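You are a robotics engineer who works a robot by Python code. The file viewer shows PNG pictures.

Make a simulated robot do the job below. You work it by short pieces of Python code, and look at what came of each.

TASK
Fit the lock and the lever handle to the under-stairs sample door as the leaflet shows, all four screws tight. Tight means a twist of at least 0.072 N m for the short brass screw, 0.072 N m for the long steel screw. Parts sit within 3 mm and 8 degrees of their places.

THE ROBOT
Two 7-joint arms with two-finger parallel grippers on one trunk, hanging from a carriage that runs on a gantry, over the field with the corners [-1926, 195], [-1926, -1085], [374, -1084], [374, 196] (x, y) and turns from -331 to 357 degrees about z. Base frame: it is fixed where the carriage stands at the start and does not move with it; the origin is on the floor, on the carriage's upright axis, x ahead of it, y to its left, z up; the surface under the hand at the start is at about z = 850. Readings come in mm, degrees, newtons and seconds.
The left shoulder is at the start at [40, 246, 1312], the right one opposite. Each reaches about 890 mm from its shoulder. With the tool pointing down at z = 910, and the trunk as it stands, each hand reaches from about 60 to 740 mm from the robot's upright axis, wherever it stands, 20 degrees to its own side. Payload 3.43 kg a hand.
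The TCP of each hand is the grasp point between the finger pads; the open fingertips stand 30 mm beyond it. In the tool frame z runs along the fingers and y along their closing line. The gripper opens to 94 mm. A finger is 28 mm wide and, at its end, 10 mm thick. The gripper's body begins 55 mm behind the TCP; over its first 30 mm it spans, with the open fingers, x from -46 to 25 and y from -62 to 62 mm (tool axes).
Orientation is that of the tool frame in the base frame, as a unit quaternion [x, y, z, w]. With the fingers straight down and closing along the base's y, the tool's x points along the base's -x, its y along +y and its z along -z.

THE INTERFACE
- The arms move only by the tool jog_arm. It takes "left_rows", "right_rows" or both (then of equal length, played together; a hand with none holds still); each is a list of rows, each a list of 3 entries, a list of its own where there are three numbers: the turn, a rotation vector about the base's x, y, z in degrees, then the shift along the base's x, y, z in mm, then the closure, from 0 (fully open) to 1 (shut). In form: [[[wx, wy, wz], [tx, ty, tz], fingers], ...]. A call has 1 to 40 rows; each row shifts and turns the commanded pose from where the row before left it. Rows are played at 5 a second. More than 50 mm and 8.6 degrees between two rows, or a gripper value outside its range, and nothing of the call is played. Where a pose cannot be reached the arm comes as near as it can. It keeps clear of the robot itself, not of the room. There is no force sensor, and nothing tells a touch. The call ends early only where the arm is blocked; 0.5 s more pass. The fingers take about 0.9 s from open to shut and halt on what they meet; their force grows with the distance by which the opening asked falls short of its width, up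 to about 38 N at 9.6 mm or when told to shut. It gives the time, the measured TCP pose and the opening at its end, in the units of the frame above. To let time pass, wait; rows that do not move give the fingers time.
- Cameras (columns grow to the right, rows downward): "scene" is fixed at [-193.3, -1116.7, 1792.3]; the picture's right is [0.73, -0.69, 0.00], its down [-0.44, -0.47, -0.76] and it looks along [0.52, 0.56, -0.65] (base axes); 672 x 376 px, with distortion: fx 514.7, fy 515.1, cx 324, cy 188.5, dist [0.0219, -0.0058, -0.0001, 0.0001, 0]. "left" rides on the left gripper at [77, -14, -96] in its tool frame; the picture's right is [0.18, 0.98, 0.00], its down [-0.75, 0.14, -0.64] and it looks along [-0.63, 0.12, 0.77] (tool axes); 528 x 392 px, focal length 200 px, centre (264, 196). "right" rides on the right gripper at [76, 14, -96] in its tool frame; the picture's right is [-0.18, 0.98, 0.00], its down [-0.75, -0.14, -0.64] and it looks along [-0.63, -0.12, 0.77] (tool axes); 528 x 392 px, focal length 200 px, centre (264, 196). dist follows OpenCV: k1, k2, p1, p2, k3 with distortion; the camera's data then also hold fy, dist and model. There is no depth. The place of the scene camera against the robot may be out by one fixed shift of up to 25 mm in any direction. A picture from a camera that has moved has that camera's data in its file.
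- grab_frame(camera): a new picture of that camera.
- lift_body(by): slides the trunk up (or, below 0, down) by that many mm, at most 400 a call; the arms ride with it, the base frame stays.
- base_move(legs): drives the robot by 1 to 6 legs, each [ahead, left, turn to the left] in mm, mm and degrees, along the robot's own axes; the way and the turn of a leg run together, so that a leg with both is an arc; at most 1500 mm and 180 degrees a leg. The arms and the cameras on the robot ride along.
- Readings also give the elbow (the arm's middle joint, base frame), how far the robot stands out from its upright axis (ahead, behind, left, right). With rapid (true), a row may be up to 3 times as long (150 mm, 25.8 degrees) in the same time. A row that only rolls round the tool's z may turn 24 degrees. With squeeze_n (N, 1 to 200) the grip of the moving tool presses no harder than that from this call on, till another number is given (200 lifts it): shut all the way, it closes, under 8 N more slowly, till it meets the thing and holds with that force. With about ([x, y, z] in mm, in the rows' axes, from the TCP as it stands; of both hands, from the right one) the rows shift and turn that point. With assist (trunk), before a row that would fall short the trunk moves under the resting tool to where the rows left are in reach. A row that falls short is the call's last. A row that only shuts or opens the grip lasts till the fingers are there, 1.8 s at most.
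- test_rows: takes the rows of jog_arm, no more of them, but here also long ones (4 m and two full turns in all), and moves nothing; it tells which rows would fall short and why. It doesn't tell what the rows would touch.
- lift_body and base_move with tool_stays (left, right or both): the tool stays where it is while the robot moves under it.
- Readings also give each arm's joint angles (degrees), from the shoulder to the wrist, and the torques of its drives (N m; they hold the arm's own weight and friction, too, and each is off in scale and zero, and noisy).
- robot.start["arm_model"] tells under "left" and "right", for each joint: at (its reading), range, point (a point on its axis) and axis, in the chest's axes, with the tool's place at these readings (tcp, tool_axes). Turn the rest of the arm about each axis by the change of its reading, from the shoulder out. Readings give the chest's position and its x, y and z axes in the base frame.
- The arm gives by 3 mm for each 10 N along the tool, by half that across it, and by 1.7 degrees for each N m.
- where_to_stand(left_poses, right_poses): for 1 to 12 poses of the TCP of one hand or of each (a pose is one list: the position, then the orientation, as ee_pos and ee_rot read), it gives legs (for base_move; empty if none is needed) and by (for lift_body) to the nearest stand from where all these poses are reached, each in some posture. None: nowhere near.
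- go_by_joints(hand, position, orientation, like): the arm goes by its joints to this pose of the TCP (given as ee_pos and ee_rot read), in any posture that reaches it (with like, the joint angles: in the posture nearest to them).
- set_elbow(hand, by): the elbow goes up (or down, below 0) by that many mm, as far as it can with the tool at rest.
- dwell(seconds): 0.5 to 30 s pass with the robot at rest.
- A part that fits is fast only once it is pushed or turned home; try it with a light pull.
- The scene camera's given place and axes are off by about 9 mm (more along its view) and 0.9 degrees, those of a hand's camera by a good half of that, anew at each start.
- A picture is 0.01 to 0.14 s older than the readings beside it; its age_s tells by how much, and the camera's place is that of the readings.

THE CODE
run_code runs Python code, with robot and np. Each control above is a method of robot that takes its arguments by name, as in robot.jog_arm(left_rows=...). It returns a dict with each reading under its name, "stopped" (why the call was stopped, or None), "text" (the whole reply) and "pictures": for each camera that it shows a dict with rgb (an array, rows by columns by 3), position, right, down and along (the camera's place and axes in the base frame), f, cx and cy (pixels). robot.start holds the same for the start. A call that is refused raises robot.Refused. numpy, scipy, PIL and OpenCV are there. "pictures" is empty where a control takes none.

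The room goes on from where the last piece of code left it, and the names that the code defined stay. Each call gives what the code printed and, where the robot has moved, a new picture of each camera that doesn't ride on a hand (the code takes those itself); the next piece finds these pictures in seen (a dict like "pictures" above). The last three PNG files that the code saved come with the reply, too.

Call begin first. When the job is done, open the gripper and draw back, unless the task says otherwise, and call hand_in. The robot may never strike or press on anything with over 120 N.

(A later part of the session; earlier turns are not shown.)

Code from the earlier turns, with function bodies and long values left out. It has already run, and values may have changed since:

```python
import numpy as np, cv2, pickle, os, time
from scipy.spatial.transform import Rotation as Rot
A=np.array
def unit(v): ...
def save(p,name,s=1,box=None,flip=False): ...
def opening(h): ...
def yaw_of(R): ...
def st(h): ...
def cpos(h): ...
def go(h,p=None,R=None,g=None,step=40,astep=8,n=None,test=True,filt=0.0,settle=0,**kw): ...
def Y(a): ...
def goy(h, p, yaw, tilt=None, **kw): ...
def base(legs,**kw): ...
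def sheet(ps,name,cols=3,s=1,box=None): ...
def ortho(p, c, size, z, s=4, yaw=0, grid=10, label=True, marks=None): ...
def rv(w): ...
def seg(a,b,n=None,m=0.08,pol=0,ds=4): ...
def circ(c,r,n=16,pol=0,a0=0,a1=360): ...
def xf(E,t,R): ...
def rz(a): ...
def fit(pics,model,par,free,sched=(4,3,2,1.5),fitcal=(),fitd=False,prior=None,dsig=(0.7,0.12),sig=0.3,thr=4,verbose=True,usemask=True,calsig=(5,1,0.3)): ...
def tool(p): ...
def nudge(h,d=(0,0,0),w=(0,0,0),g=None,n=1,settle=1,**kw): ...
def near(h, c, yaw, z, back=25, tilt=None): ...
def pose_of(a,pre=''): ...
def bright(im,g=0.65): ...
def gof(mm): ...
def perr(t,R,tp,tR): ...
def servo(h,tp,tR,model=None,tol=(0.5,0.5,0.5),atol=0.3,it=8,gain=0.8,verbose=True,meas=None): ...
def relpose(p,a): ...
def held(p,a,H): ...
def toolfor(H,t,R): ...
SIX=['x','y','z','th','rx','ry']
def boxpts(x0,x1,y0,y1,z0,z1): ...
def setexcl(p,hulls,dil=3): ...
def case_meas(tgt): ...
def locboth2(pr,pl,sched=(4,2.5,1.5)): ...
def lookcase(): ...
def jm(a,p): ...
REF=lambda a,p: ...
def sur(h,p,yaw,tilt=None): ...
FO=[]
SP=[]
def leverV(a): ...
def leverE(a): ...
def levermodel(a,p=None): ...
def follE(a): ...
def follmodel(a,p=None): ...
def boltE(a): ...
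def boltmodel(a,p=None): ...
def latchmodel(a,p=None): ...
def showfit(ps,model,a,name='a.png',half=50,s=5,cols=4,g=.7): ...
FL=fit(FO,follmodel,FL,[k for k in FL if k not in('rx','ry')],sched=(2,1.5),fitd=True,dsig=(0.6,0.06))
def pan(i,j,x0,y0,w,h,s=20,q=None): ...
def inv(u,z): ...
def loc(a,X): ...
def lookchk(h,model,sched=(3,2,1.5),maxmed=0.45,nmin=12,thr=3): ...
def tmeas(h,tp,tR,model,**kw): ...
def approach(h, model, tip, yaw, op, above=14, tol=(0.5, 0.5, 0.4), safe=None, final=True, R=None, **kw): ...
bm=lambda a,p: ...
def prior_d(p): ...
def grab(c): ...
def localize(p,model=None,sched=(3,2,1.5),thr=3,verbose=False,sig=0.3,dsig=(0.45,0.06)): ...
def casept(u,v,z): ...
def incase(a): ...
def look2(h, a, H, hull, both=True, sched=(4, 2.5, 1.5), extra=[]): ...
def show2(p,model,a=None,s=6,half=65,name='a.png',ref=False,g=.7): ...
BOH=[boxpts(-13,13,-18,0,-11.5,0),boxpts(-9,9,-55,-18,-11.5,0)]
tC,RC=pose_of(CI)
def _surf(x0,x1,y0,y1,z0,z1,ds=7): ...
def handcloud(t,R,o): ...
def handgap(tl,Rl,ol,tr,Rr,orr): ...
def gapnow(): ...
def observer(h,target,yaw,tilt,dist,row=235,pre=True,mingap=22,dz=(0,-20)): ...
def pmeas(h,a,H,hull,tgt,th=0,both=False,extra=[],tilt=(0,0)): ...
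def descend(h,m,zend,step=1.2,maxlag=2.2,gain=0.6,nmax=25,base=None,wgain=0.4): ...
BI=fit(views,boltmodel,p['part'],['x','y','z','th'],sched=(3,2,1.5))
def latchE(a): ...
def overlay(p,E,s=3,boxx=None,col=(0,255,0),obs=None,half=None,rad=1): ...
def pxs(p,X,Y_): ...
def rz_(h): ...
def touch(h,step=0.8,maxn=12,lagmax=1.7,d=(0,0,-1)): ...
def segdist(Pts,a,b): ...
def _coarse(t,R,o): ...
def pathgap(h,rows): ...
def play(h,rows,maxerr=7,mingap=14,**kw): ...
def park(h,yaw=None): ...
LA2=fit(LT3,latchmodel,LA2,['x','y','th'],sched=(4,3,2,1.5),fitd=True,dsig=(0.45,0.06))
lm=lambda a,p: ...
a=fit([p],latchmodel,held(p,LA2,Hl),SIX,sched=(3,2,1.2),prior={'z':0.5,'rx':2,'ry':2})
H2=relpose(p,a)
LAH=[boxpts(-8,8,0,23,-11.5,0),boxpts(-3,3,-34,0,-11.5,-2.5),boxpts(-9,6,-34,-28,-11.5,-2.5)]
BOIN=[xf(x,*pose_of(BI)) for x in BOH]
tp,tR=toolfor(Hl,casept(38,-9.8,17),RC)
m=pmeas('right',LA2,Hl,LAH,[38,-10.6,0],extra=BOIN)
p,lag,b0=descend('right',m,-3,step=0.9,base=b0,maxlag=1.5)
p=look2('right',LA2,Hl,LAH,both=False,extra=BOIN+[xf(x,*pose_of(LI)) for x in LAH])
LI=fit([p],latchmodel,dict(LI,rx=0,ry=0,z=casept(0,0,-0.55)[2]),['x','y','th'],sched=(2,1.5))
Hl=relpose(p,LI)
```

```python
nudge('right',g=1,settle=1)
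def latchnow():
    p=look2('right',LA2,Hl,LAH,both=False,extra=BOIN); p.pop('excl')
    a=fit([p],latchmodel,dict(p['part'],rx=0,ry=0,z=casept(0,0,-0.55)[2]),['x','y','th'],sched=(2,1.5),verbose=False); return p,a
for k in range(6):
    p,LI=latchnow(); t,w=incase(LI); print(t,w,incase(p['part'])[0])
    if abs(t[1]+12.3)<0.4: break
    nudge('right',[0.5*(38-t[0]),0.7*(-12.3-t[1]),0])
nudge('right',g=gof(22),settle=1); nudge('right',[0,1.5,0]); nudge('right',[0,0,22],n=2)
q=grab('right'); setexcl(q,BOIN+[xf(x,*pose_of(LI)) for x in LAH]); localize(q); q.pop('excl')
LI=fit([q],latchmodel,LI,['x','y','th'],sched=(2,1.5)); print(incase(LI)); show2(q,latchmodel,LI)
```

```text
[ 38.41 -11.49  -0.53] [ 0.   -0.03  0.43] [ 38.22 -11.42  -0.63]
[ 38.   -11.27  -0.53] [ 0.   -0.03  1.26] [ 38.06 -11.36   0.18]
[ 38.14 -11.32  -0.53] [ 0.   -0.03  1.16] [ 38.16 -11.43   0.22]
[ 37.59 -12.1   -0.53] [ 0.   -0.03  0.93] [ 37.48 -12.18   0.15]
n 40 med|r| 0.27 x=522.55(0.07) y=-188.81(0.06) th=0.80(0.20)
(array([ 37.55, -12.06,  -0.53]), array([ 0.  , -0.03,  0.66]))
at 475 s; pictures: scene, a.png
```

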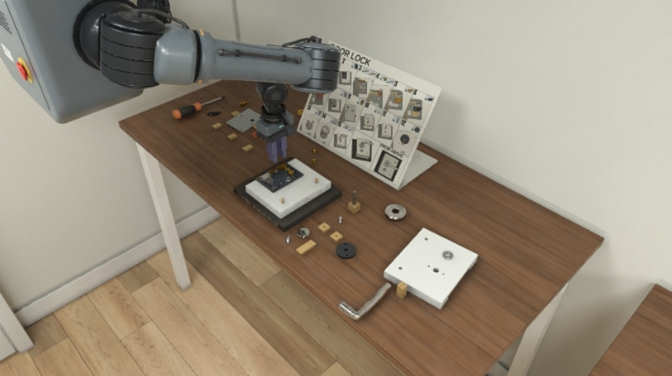

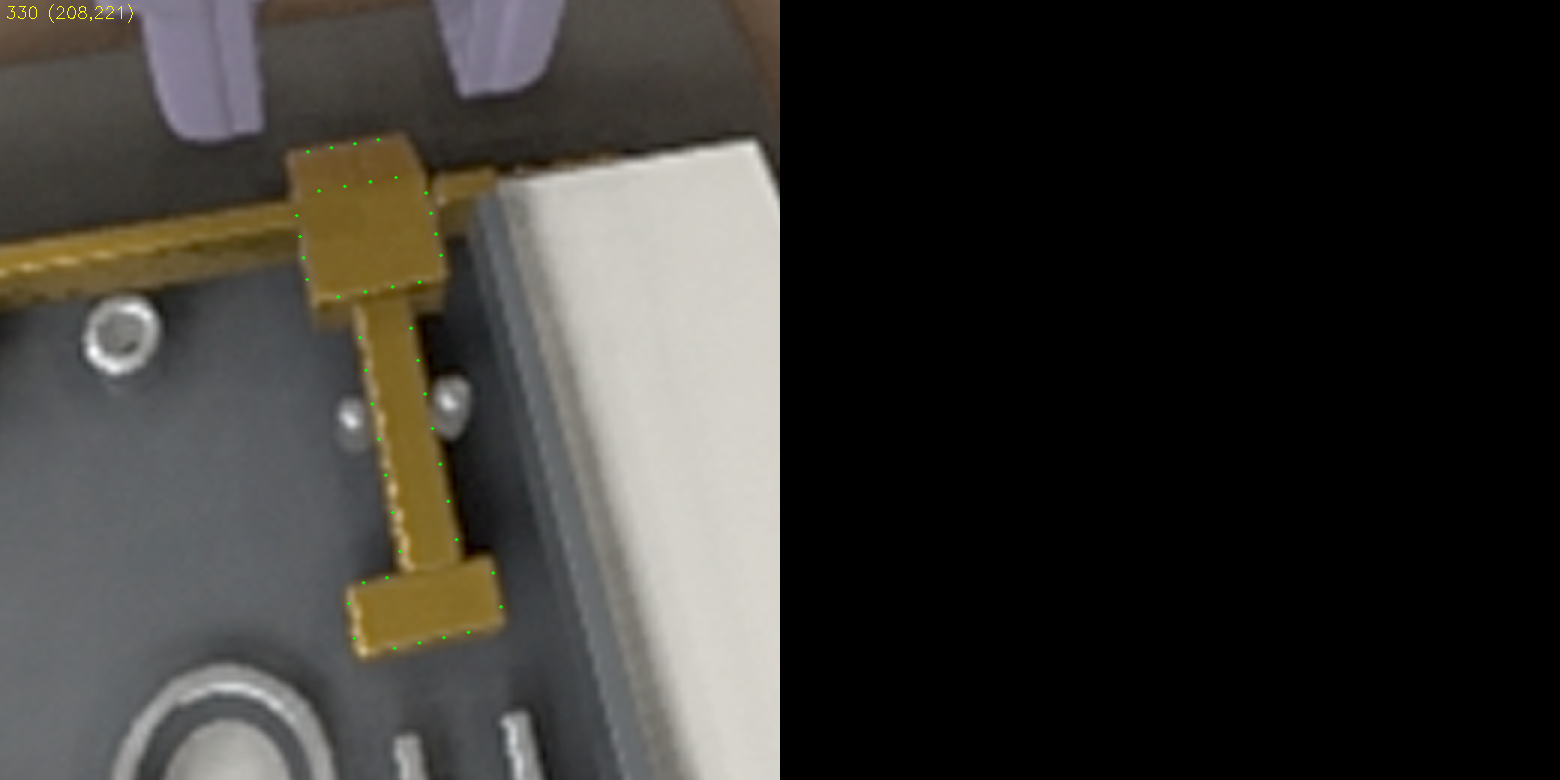

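```python
LAIN=[xf(x,*pose_of(LI)) for x in LAH]
nudge('right',[0,0,50],n=2); park('right')
base([[90,0,0]])
def follmodel2(a,p):
    E=follmodel(a); t,R=pose_of(a); c=R.T@(A(p['position'])-t); an=np.degrees(np.arctan2(c[1],c[0]))
    return np.vstack([E,xf(circ([0,0,-a['h']],a['R'],8,pol=1,a0=round(an/10)*10-55,a1=round(an/10)*10+55),t,R)])
goy('left',[680,225,960],-13)
q=near('left',(676.5,228.6),-13,900,9); FO.append(q)
FL.update(h=11.5,z=861.5)
def follmodel3(a,p): return follmodel2(dict(a,h=a['z']-850),p)
FL=fit(FO,follmodel3,FL,['x','y','z','th','R','az','al','aw','sq','aa'],sched=(2,1.5,1.2),fitd=True,dsig=(0.5,0.06),thr=2)
showfit(FO,follmodel3,FL,half=35,s=7,cols=3)
```

```text
base [185.8, -69.0, -0.1] [186.3, -69.9, 1415.6]
331 [685.3, 226.6, 900.0] -13 err [-0.7  -1.25  0.25] j [68, 40, -102, 76, -61, -10, 112] 1417.5
n 227 med|r| 0.18 x=676.37(0.24) y=228.53(0.24) z=861.53(0.32) th=24.25(1.10) R=8.61(0.03) az=-2.64(0.15) al=25.32(0.10) aw=4.91(0.07) sq=7.88(0.06) aa=-36.90(1.11)
at 484 s; pictures: scene, a.png
```

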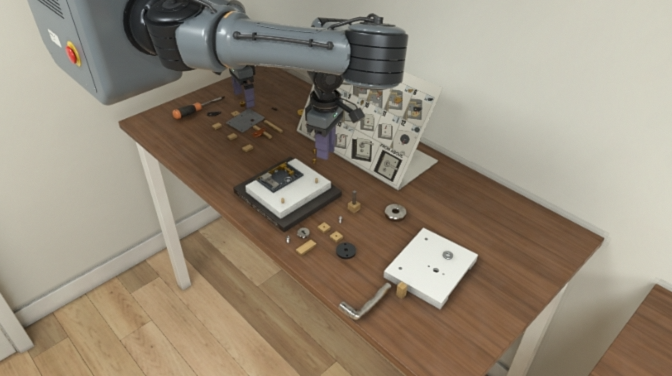

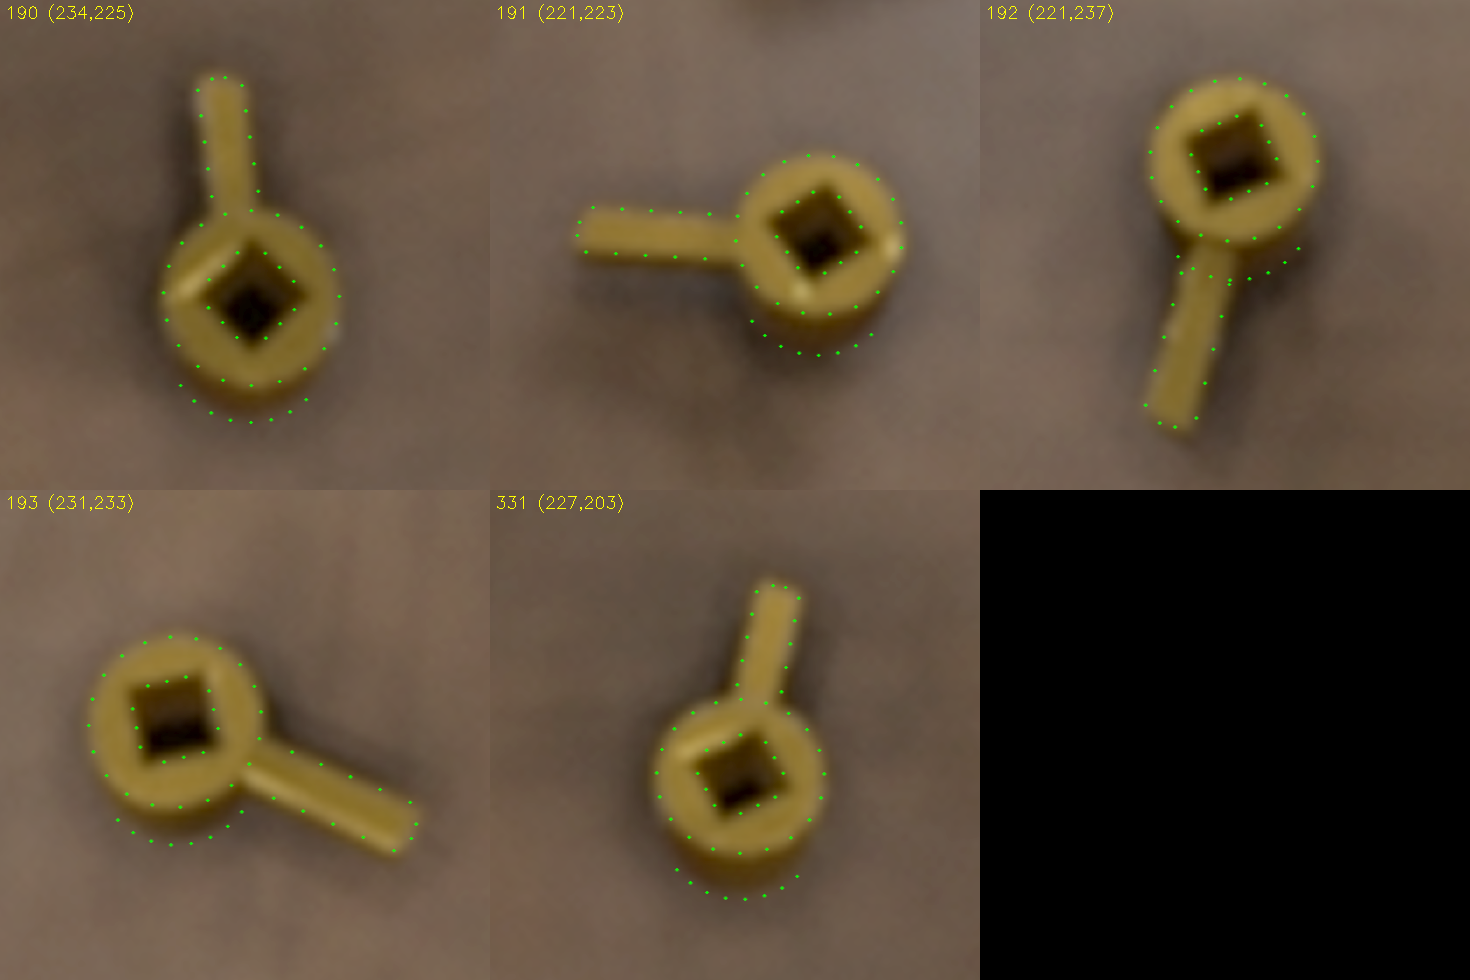

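```python
fm=lambda a,p: follmodel(FL)
ya=FL['th']+FL['aa']; tip=A([FL['x'],FL['y'],FL['z']-4.0])+9*rz(ya)[:,0]
p=approach('left',fm,tip,ya,24,tol=(0.4,0.5,0.35),safe=16)
Hf=relpose(p,FL); print(Hf[0]); pre=p
nudge('left',g=1,settle=2); print(opening('left'))
nudge('left',[0,0,20],n=2)
p=grab('left'); a=fit([p],follmodel,held(p,FL,Hf),SIX,sched=(3,2,1.2),prior={'z':0.3,'rx':1,'ry':1}); H2=relpose(p,a); print(H2[0],np.degrees(Rot.from_matrix(H2[1]@Hf[1].T).as_rotvec()))
sheet([bright(overlay(pre,follmodel(FL),7,half=50)),bright(overlay(p,follmodel(a),7,half=50))],'a.png',2)
```

```text
servo 1 e [0.   0.34 0.18] w [-0.14  0.12 -0.28] (43, 0.24, [0.22, 0.16, 0.36]) id 333
servo 0 e [ 0.05 -0.25 -0.28] w [-0.2   0.14 -0.22] (43, 0.24, [0.22, 0.15, 0.34]) id 334
[ 8.94 -0.3  26.26]
15.1
n 31 med|r| 0.22 x=676.27(0.18) y=229.02(0.09) z=881.99(0.29) th=23.18(0.39) rx=0.48(0.88) ry=-0.23(0.53)
[ 9.07  0.13 26.27] [-0.52 -0.17  1.19]
at 489 s; pictures: scene, a.png
```

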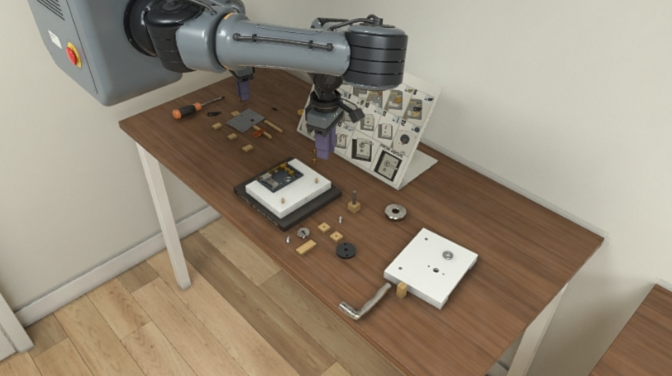

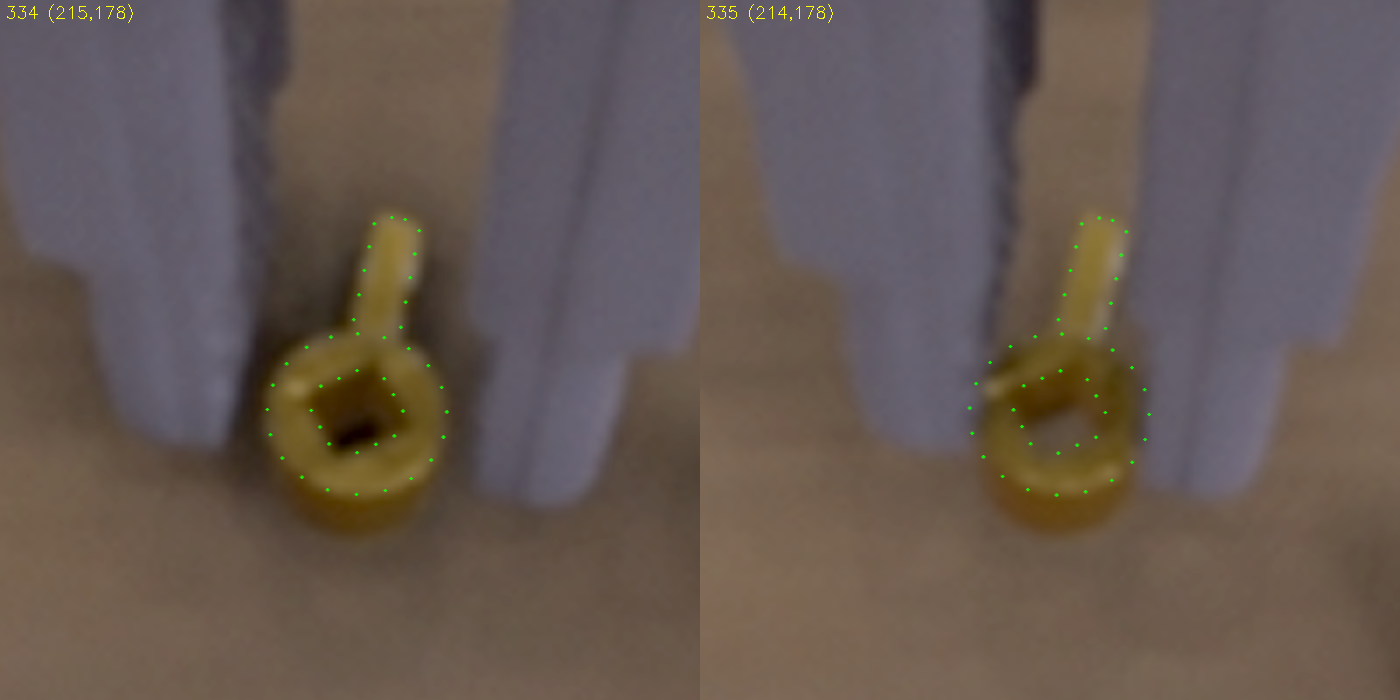

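```python
def levelH(H,Href):
    # keep the tilt of Href, take the turn about the tool's axis from H
    w=Rot.from_matrix(H[1]@Href[1].T).as_rotvec(); return H[0],rv([0,0,np.degrees(w[2])])@Href[1]
Hf=levelH(H2,Hf); Hf=(A([9.0,0.05,26.26]),Hf[1])
FOH=[boxpts(-9,9,-9,9,-11.5,0),xf(boxpts(0,25.5,-2.5,2.5,-8,-2.5),[0,0,0],rz(-36.9))]
PARK={'left':A([280,380,-340.]),'right':A([280,-380,-340.])}
go('left',[640,150,975]); park('right'); base([[-40,-70,0]])
tp,tR=toolfor(Hf,casept(14,-55.25,16),RC@rz(90)); print(tp,yaw_of(tR))
goy('left',tp+[0,0,30],yaw_of(tR)-360,filt=0.6); go('left',tp,tR,settle=1,filt=0.5); st('left')
EX=BOIN+LAIN
m=pmeas('left',FL,Hf,FOH,[14,-55.25,11],th=90,extra=EX)
p,e,w=servo('left',None,None,meas=m,tol=(0.4,0.4,1.0),atol=0.5,it=10)
show2(p,follmodel,ref=True,half=80,s=5)
```

```text
base [147.4, -145.6, -0.7] [146.1, -140.6, 1416.1]
[ 504.43 -224.83  940.04] 54.6527501332052
left pos [ 502.  -225.2  939.5] yaw 54.7 z [-0.001, 0.002, -1.0] open 15.1 j [81.8, -9.6, -121.4, 83.9, -59.4, -4.9, -120.4] t 502.5
servo 5 e [-0.37  0.   -0.57] w [ 0.05 -0.22 -0.26] (144, 0.2, [0.13, 0.11, 0.06]) id 341
at 506 s; pictures: scene, a.png
```

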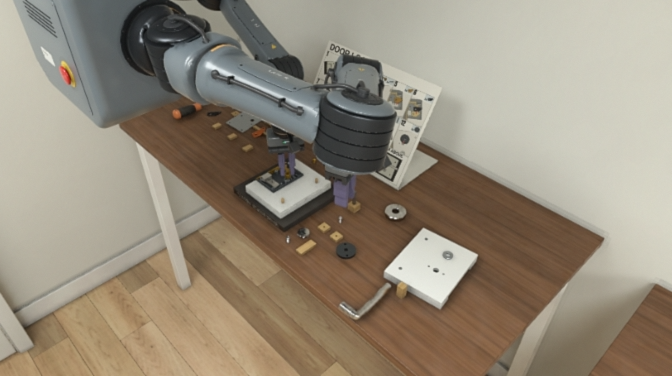

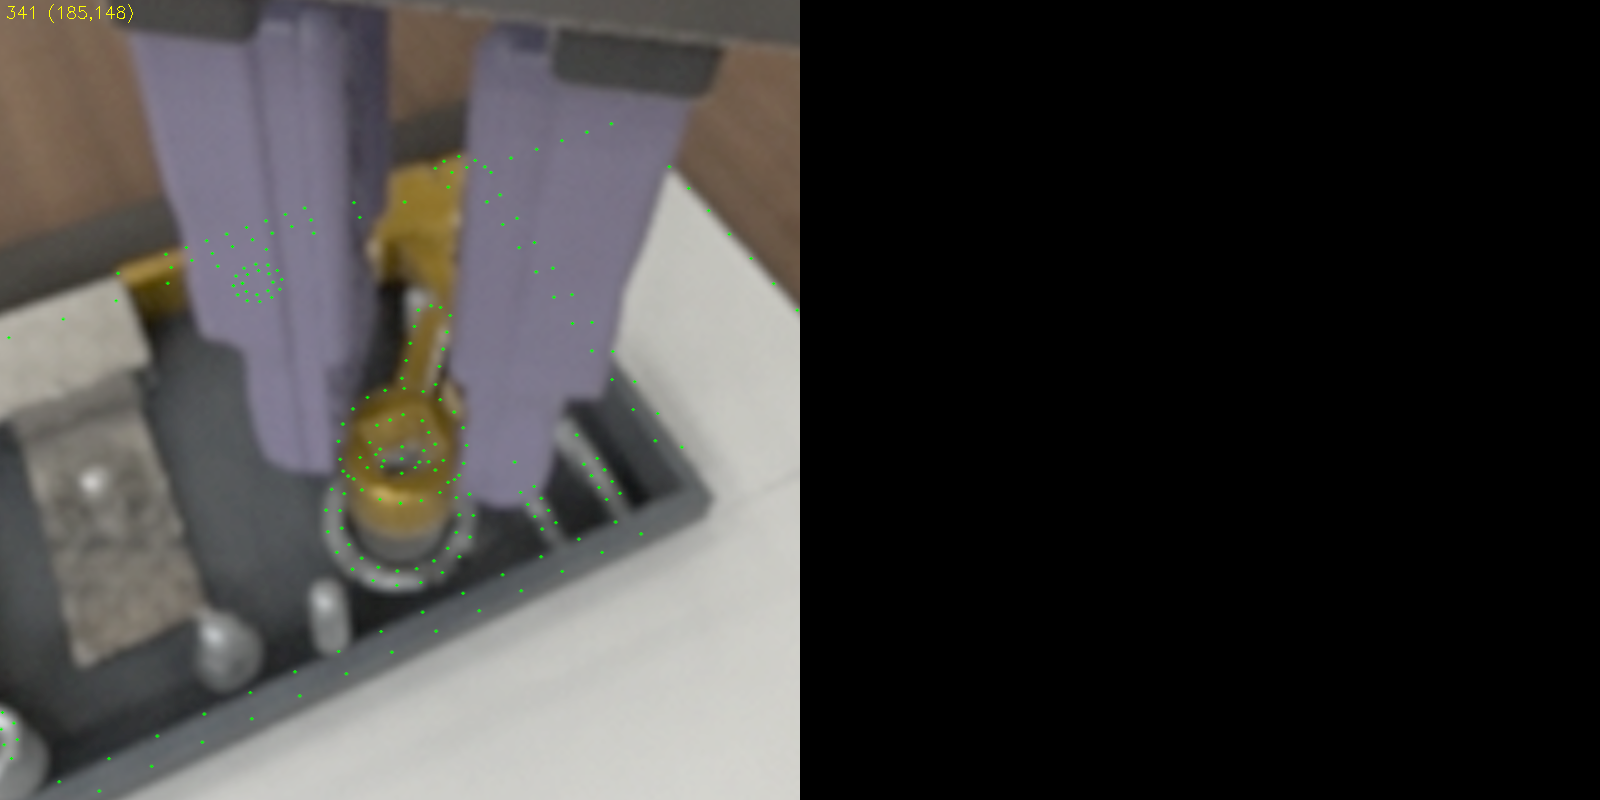

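```python
m=pmeas('left',FL,Hf,FOH,[14,-55.25,4],th=91,extra=EX)
p,lag,b0=descend('left',m,4.0,step=1.2,maxlag=2.0)
if lag<2:
    m=pmeas('left',FL,Hf,FOH,[14,-55.25,3.0],th=91,extra=EX)
    p,e,w=servo('left',None,None,meas=m,tol=(0.25,0.25,0.7),atol=0.5,it=12,gain=0.7)
    p,lag,b0=descend('left',m,1.1,step=0.7,maxlag=1.8,base=b0)
show2(p,follmodel,ref=True,half=60,s=6)
```

```text
0 343 at [ 14.36 -55.23  10.39] w [-0.32  0.08  0.73] lag -0.0 [18.56 10.36  1.06 -0.17]
1 344 at [ 13.45 -54.23   9.16] w [ 0.08 -0.24  0.25] lag -0.0 [19.24 10.86  1.25 -0.06]
2 345 at [ 14.41 -55.31   9.22] w [ 0.05 -0.27  0.21] lag 1.2 [18.37 10.45  1.16 -0.2 ]
3 346 at [ 13.59 -54.7    6.37] w [0.06 0.26 0.21] lag -0.4 [18.35 10.04  1.01 -0.06]
4 347 at [ 14.5  -55.38   6.29] w [0.05 0.22 0.19] lag 0.7 [18.62 10.35  1.23 -0.09]
5 348 at [ 13.66 -56.23   5.22] w [0.04 0.22 0.16] lag 0.8 [19.36 10.29  1.5  -0.17]
6 349 at [ 14.23 -55.85   3.65] w [-0.18 -0.03 -0.14] lag 0.5 [18.99 10.    1.46 -0.07]
servo 2 e [ 0.24 -0.15  0.5 ] w [ 0.29 -0.18  0.3 ] (131, 0.17, [0.12, 0.11, 0.06]) id 352
0 354 at [ 13.29 -55.17   1.96] w [ 0.21 -0.17  0.12] lag 0.4 [18.11  9.54  1.63 -0.43]
1 355 at [ 13.49 -55.04   0.94] w [ 0.19 -0.2   0.17] lag 0.1 [19.27  9.72  1.2  -0.37]
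at 512 s; pictures: scene, a.png
```

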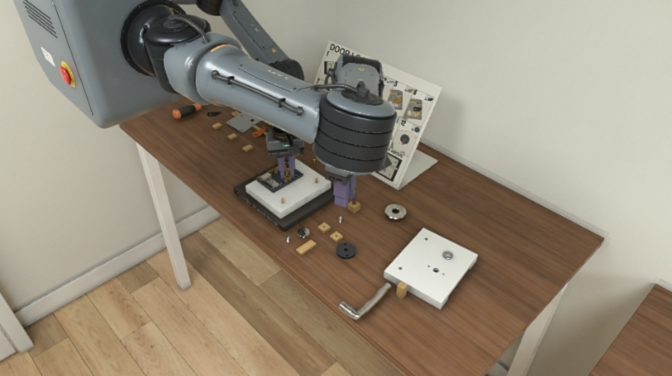

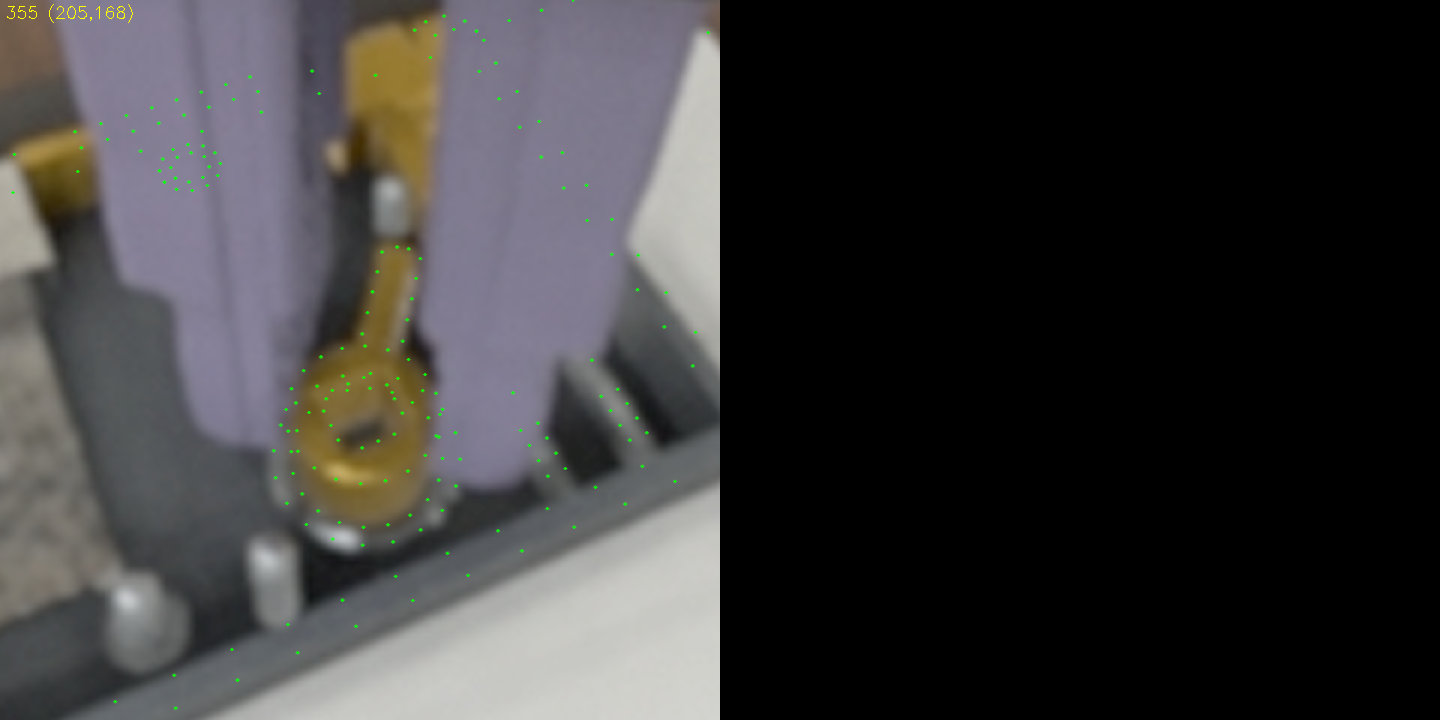

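```python
FI=dict(p['part'],rx=0,ry=0,z=casept(0,0,-0.5)[2])
nudge('left',g=gof(19.5),settle=2); nudge('left',[0,0,30],n=4)
def inspect(c,yaws=(200,110,20),z=935,back=20,h='right',excl=None):
    out=[]
    for yw in yaws:
        e=rz(yw)[:,0]; goy(h,A([c[0],c[1],z])+e*back,yw,g=0,filt=0.5,settle=1); q=grab(h); setexcl(q,excl if excl is not None else EX); localize(q); q.pop('excl'); out.append(q)
    return out
park('left')
go('right',[480,-300,1000])
EX=BOIN+LAIN+[xf(x,*pose_of(FI)) for x in FOH]
vs=inspect(casept(20,-50,0),yaws=(180,95,20),z=940)
FI=fit(vs,follmodel,FI,SIX+['aa','sq','R'],sched=(2,1.5,1.2)); print(incase(FI))
LI=fit(vs,latchmodel,LI,['x','y','th'],sched=(2,1.5)); print(incase(LI))
showfit(vs,lambda a,q:np.vstack([follmodel(FI),latchmodel(LI)]),None,half=60,s=4.5,cols=3)
```

```text
n 121 med|r| 0.20 x=498.88(0.04) y=-231.49(0.04) z=897.52(0.10) th=91.95(1.72) rx=-0.57(0.66) ry=-1.52(0.78) aa=-36.84(1.75) sq=8.35(0.11) R=8.50(0.03)
(array([ 13.78, -54.69,  -0.24]), array([-1.68, -0.74, 91.8 ]))
n 130 med|r| 0.22 x=523.09(0.04) y=-188.88(0.04) th=1.05(0.12)
(array([ 38.09, -12.14,  -0.53]), array([ 0.  , -0.03,  0.91]))
at 531 s; pictures: scene, a.png
```

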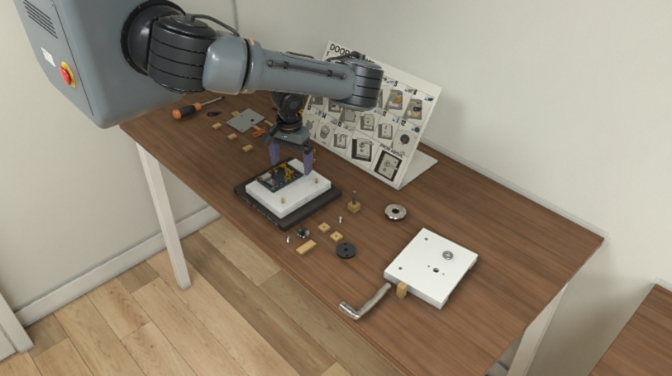

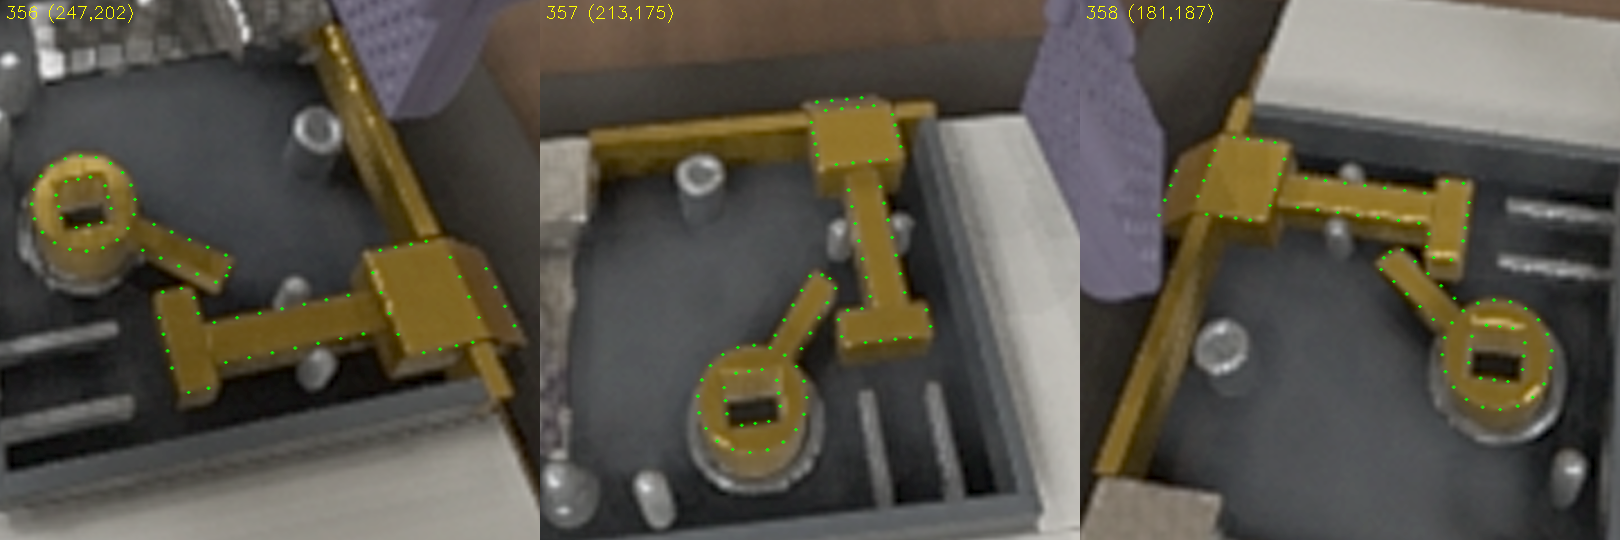

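```python
FOIN=[xf(x,*pose_of(FI)) for x in FOH]; EX=BOIN+LAIN+FOIN
park('right'); base([[70,60,0]])
def springmodel(a,p):
    t,R=pose_of(a); c=R.T@(A(p['position'])-t); n=unit([0,-c[2],c[1]]); n=n*np.sign(n[1]); r=a['r']; L=a['L']/2
    return xf(np.vstack([seg(A([-L,0,0])-n*r,A([L,0,0])-n*r,10,pol=-1),seg(A([L,0,0])+n*r,A([-L,0,0])+n*r,10,pol=-1)]),t,R)
SPR=dict(x=739.6,y=128.3,z=853.5,th=-74.5,r=3.5,L=24,rx=0,ry=0)
goy('left',[720,130,960],-200)
q=near('left',(739.6,128.3),-254.5,897,-3); SP.append(q)
SPR=fit(SP,springmodel,SPR,['x','y','th','r'],sched=(2,1.5),thr=1.5,prior={'y':0.5})
def sprmarks(a): 
    return [xf(A([[-12,-3.5,0],[12,-3.5,0],[12,3.5,0],[-12,3.5,0],[-12,-3.5,0]]),*pose_of(a))]
sheet([bright(ortho(q,(740,128),(44,30),853.5,12,marks=sprmarks(SPR)),.6) for q in SP],'a.png',3)
```

```text
base [214.8, -87.8, -0.5] [215.6, -81.9, 1419.7]
359 [740.4, 125.4, 897.0] -254.5 err [-0.3 -0.5  0.3] j [82, 23, -128, 73, -49, 4, -110] 1410.5
n 93 med|r| 0.67 x=739.47(0.14) y=128.30(0.50) th=-74.87(0.31) r=3.64(0.03)
at 541 s; pictures: scene, a.png
```

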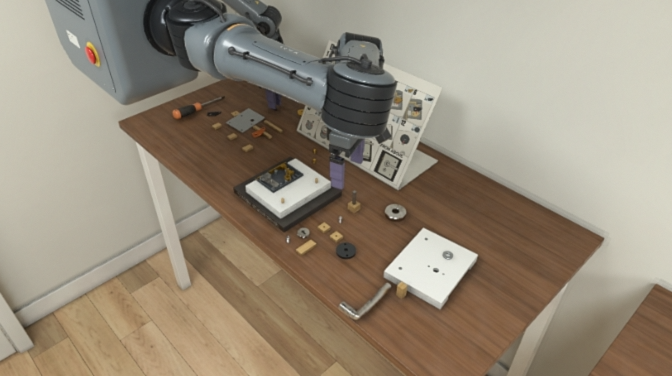

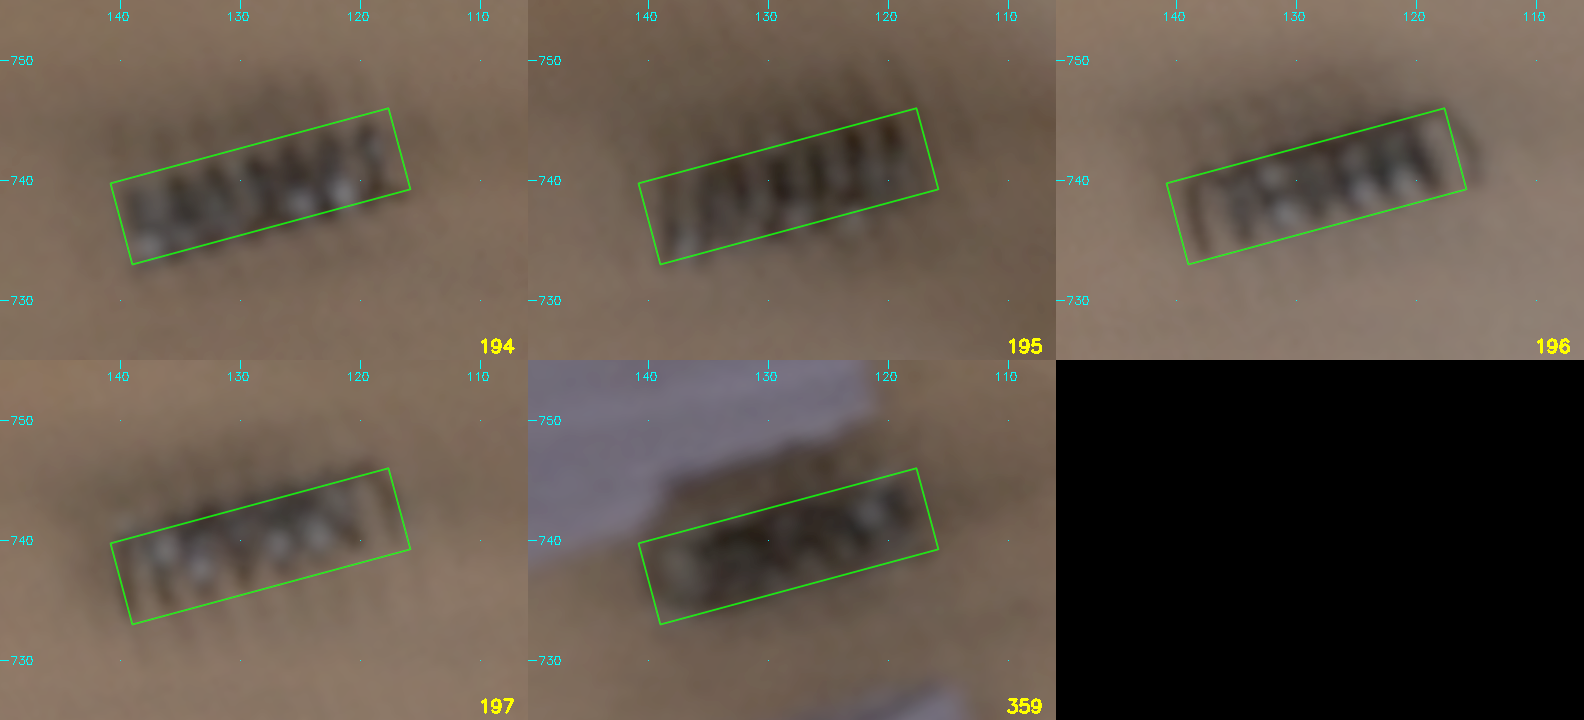

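```python
lib23=r'''
def rmeas(h,tp,tR):
    def m():
        p=grab(h); t,R=tool(p); e,w=perr(t,R,tp,tR); return p,e,w
    return m
'''
open('lib23.py','w').write(lib23); exec(lib23)
ya=SPR['th']-180; R=Y(ya); tip=A([SPR['x'],SPR['y'],851.2])-4*R.as_matrix()[:,0]
goy('left',tip+[0,0,42],ya,g=gof(16),settle=1,filt=0.5)
go('left',tip+[0,0,33],R,settle=1)
p,e,w=servo('left',None,None,meas=rmeas('left',tip+[0,0,32.5],R),tol=(0.6,0.6,0.8),atol=0.5,gain=0.6)
t,lag=touch('left',step=0.8,maxn=8,lagmax=1.5)
nudge('left',[0,0,lag+0.9]); pre=grab('left'); Hs=relpose(pre,SPR); print(Hs[0])
nudge('left',g=1,settle=3,squeeze_n=12); print(opening('left'))
nudge('left',[0,0,20],n=2); p=grab('left'); print(opening('left'))
def sprE(a,p=None): return xf(np.vstack([seg([-11,s*3.5,0],[11,s*3.5,0],8,m=0) for s in(1,-1)]),*pose_of(a))
sheet([bright(overlay(pre,sprE(SPR),9,half=40),.6),bright(overlay(p,sprE(held(p,SPR,Hs)),9,half=40),.6)],'a.png',2)
```

```text
servo 4 e [0.09 0.45 0.42] w [0.2  0.02 0.36] None id 364
touch [(882.39, -0.1, 22.94), (881.82, 0.2, 22.73), (881.09, 0.2, 23.06), (881.03, 0.9, 23.11), (881.09, 1.7, 23.06)]
[ 4.45  0.7  29.81]
6.9
6.9
at 550 s; pictures: scene, a.png
```

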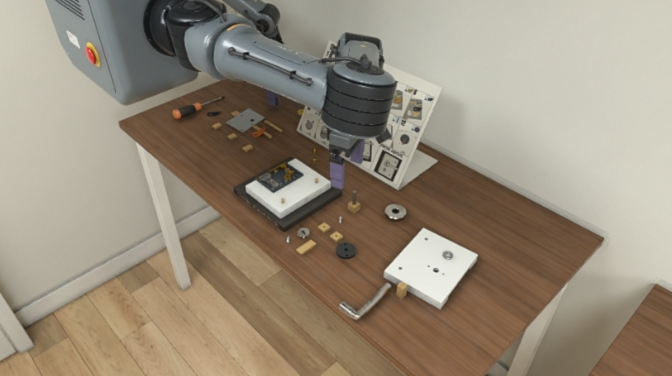

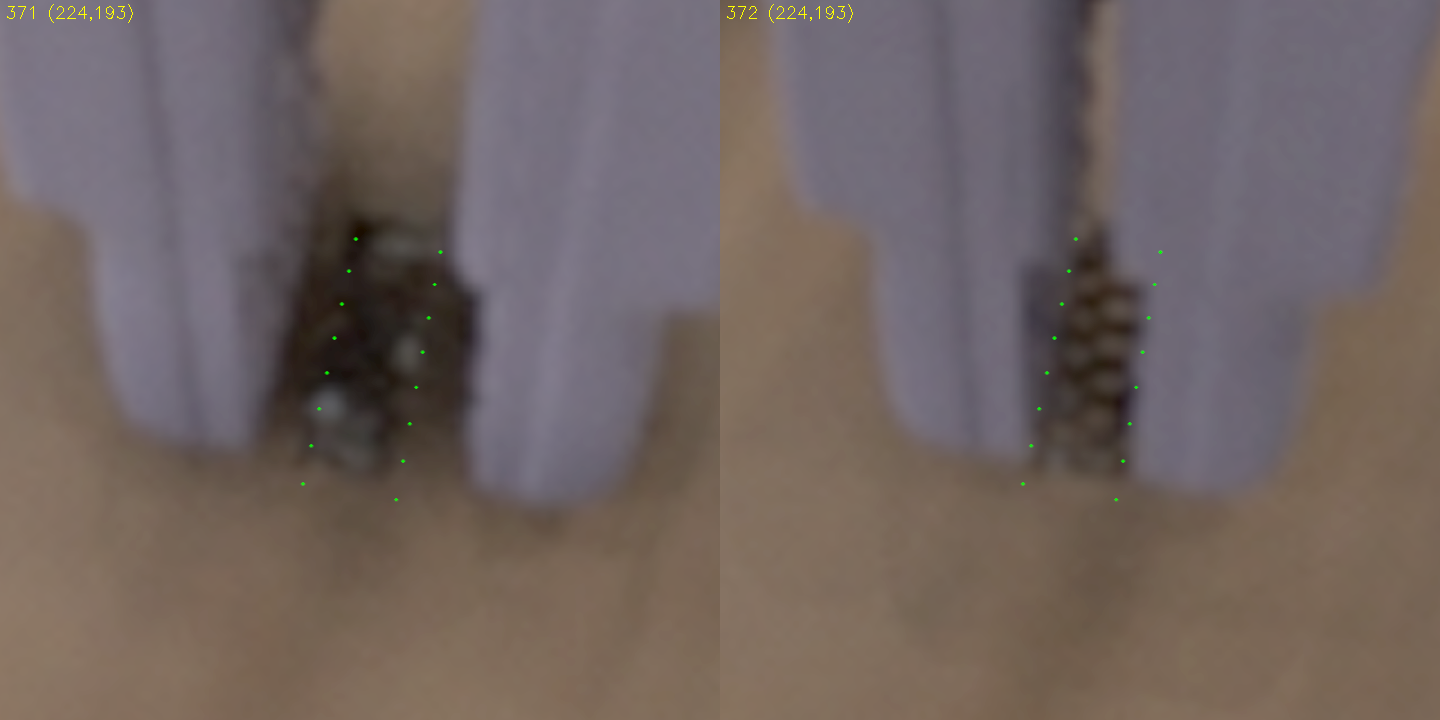

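```python
Hs=(A([4.2,0.05,28.8]),Y(180).as_matrix().T@np.eye(3))   # spring's x = tool's x
SPH=[boxpts(-11,11,-3.5,3.5,-3.5,3.5)]
go('left',[690,110,975]); base([[-70,-60,0]])
tp,tR=toolfor(Hs,casept(38,-60.3,10),RC@rz(-90)); print(tp,yaw_of(tR))
goy('left',tp+[0,0,30],yaw_of(tR)-360,filt=0.6); go('left',tp,tR,settle=1,filt=0.5); st('left')
m=pmeas('left',SPR,Hs,SPH,[38,-60.3,5],th=-90,extra=EX)
p,e,w=servo('left',None,None,meas=m,tol=(0.6,0.6,1.0),atol=0.6,it=8)
m=pmeas('left',SPR,Hs,SPH,[38,-60.3,2.0],th=-90,extra=EX)
p,e,w=servo('left',None,None,meas=m,tol=(0.3,0.5,0.6),atol=0.6,it=12,gain=0.7)
show2(p,sprE,ref=True,half=60,s=6)
```

```text
base [141.0, -140.9, -0.3] [143.6, -140.5, 1409.7]
[ 523.18 -232.84  936.55] 90.13903428514702
left pos [ 522.8 -231.1  935.1] yaw 90.2 z [-0.007, -0.004, -1.0] open 6.9 j [80.0, -9.8, -118.4, 77.9, -61.9, -3.9, -90.3] t 555.5
servo 1 e [-0.22  0.29 -0.17] w [-0.23 -0.07  0.31] (136, 0.18, [0.14, 0.12, 0.09]) id 374
servo 7 e [ 0.03  0.1  -0.24] w [0.05 0.11 0.29] (132, 0.19, [0.14, 0.12, 0.09]) id 382
at 560 s; pictures: scene, a.png
```

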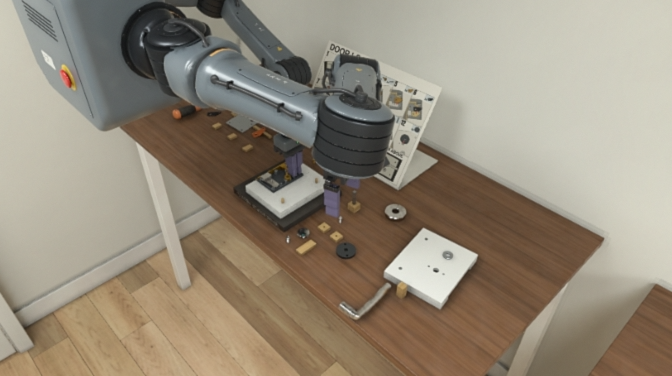

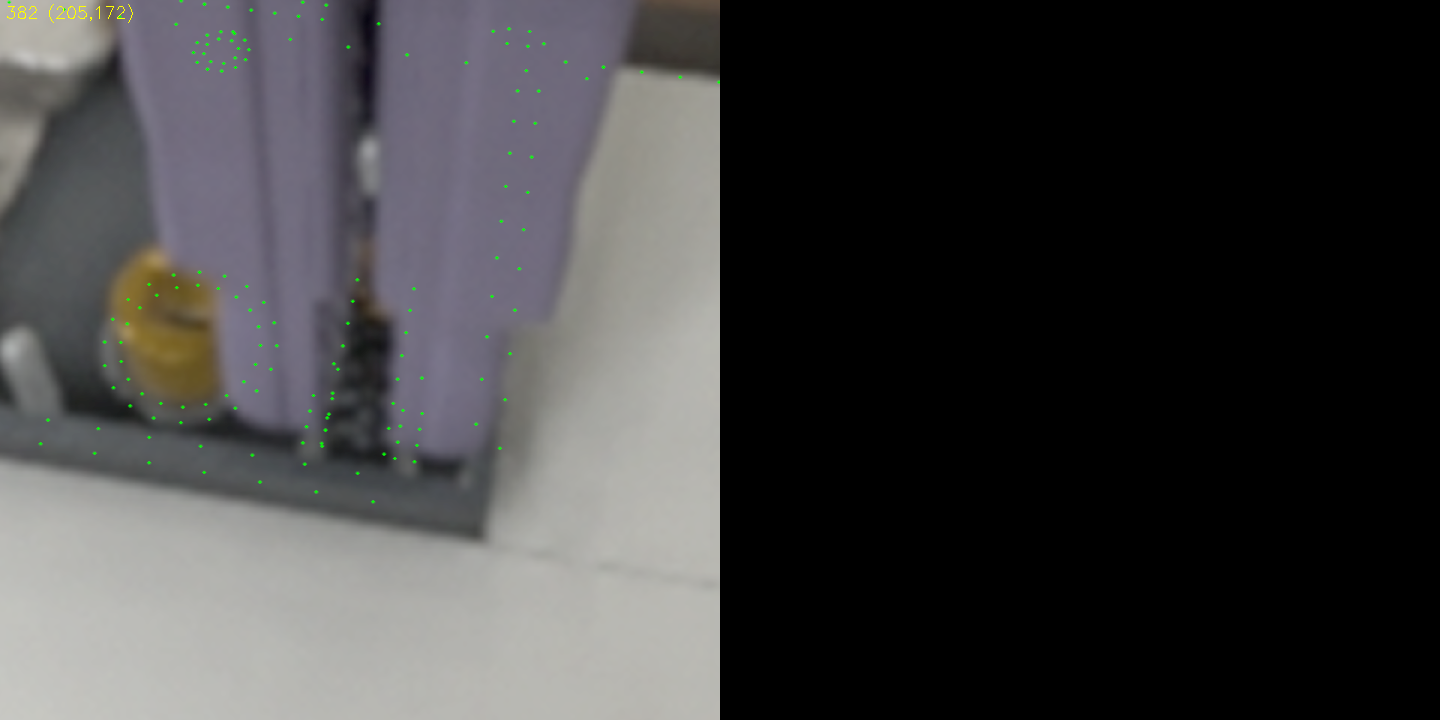

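```python
nudge('left',g=gof(12),settle=3,squeeze_n=200); nudge('left',[0,0,22],n=3)
nudge('left',[0,12,0],g=gof(60),settle=2)
q=grab('left'); setexcl(q,EX); localize(q)
SI=dict(p['part'],rx=0,ry=0,z=casept(0,0,-8.5)[2])
save(np.hstack([bright(overlay(q,sprE(SI),8,half=45),.55),bright(ortho(q,casept(38,-55,0),(60,60),SI['z'],12),.55)]),'a.png')
```

```text
at 564 s; pictures: scene, a.png
```

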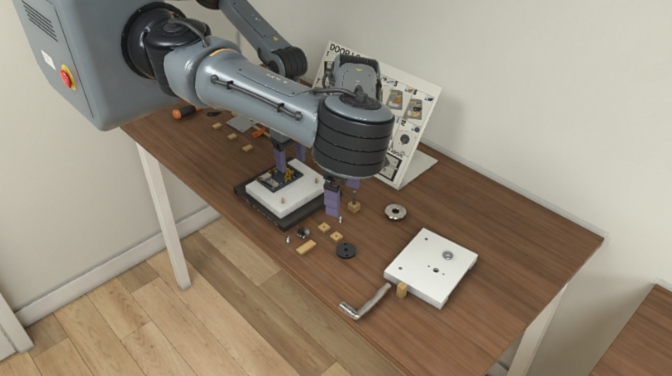

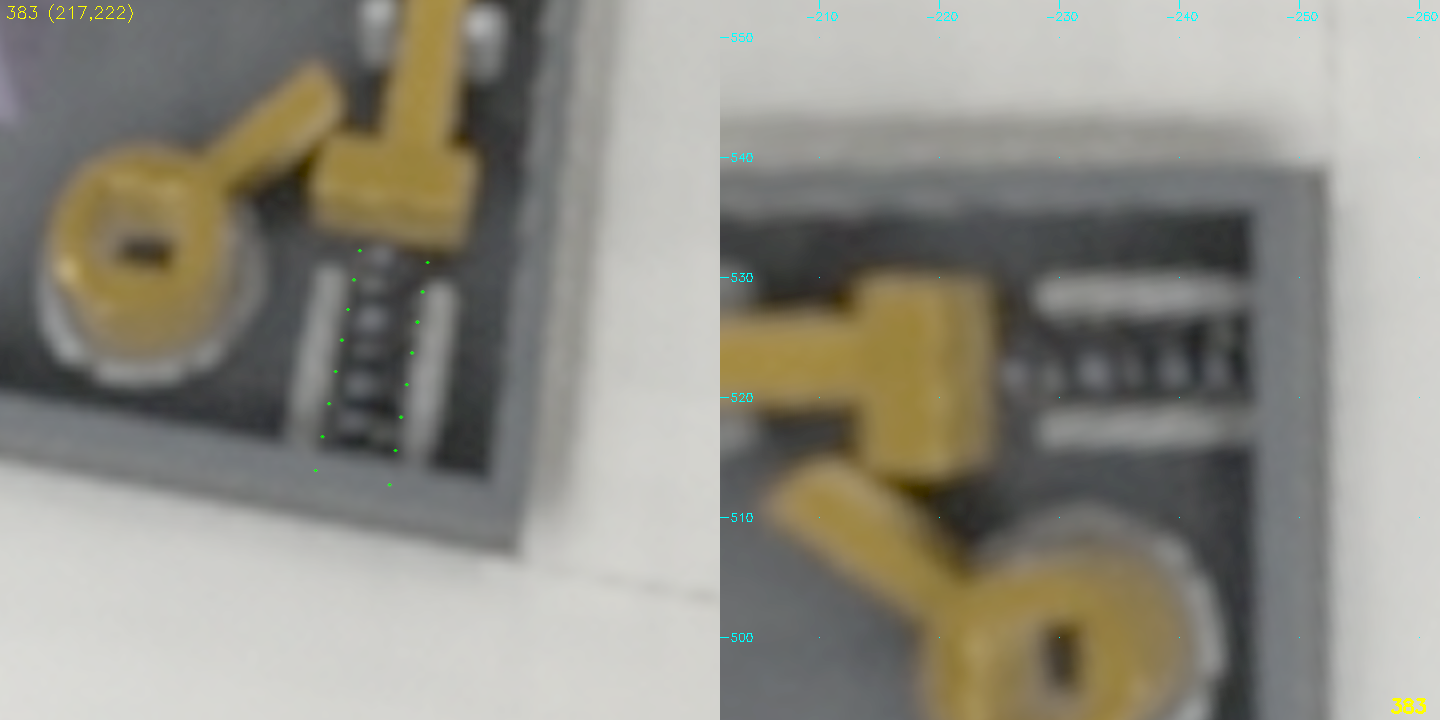

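```python
nudge('left',[0,20,40],n=2); park('left')
go('right',[480,-300,1000])
vs=inspect(casept(-5,-50,0),yaws=(265,185,105,25),z=936,back=12)
sheet([bright(ortho(q,casept(0,-42,0),(80,112),casept(0,0,-4)[2],7,grid=0),.6) for q in vs[:3]],'a.png',3)
def pinE(a,p,k):
    c=casept(a[k+'u'],a[k+'v'],0); d=A(p['position'])-c; d[2]=0; d=unit(d); n=A([-d[1],d[0],0])*a[k+'r']; z0,z1=a[k+'z0'],a[k+'z1']
    return np.vstack([seg(c+n+[0,0,z0],c+n+[0,0,z1],4,pol=1),seg(c-n+[0,0,z1],c-n+[0,0,z0],4,pol=1)])
PN=dict(pu=-15.8,pv=-63,pr=1.7,pz0=-7.5,pz1=-2.5,su=-26.05,sv=-35,sr=2,sz0=-8,sz1=-2.5,cu=-1.9,cv=-67,cr=2,cz0=-6,cz1=1.5,du=-45.7,dv=-9.9,dr=2,dz0=-4,dz1=1.5)
pinm=lambda a,p: np.vstack([pinE(a,p,k) for k in 'pscd'])
PN=fit(vs,pinm,PN,[k+x for k in 'pscd' for x in 'uvr'],sched=(2,1.5,1.2),thr=3)
def pv(q,k): return bright(overlay(q,pinE(PN,q,k),10,half=16),.7)
sheet([pv(q,k) for k in 'pscd' for q in vs],'b.png',4)
```

```text
n 115 med|r| 0.12 pu=-15.55(0.09) pv=-64.07(0.08) pr=1.93(0.06) su=-26.71(0.09) sv=-35.18(0.08) sr=1.51(0.06) cu=-1.93(0.06) cv=-67.07(0.06) cr=2.11(0.04) du=-46.25(0.05) dv=-10.07(0.05) dr=2.18(0.04)
at 584 s; pictures: scene, a.png, b.png
```

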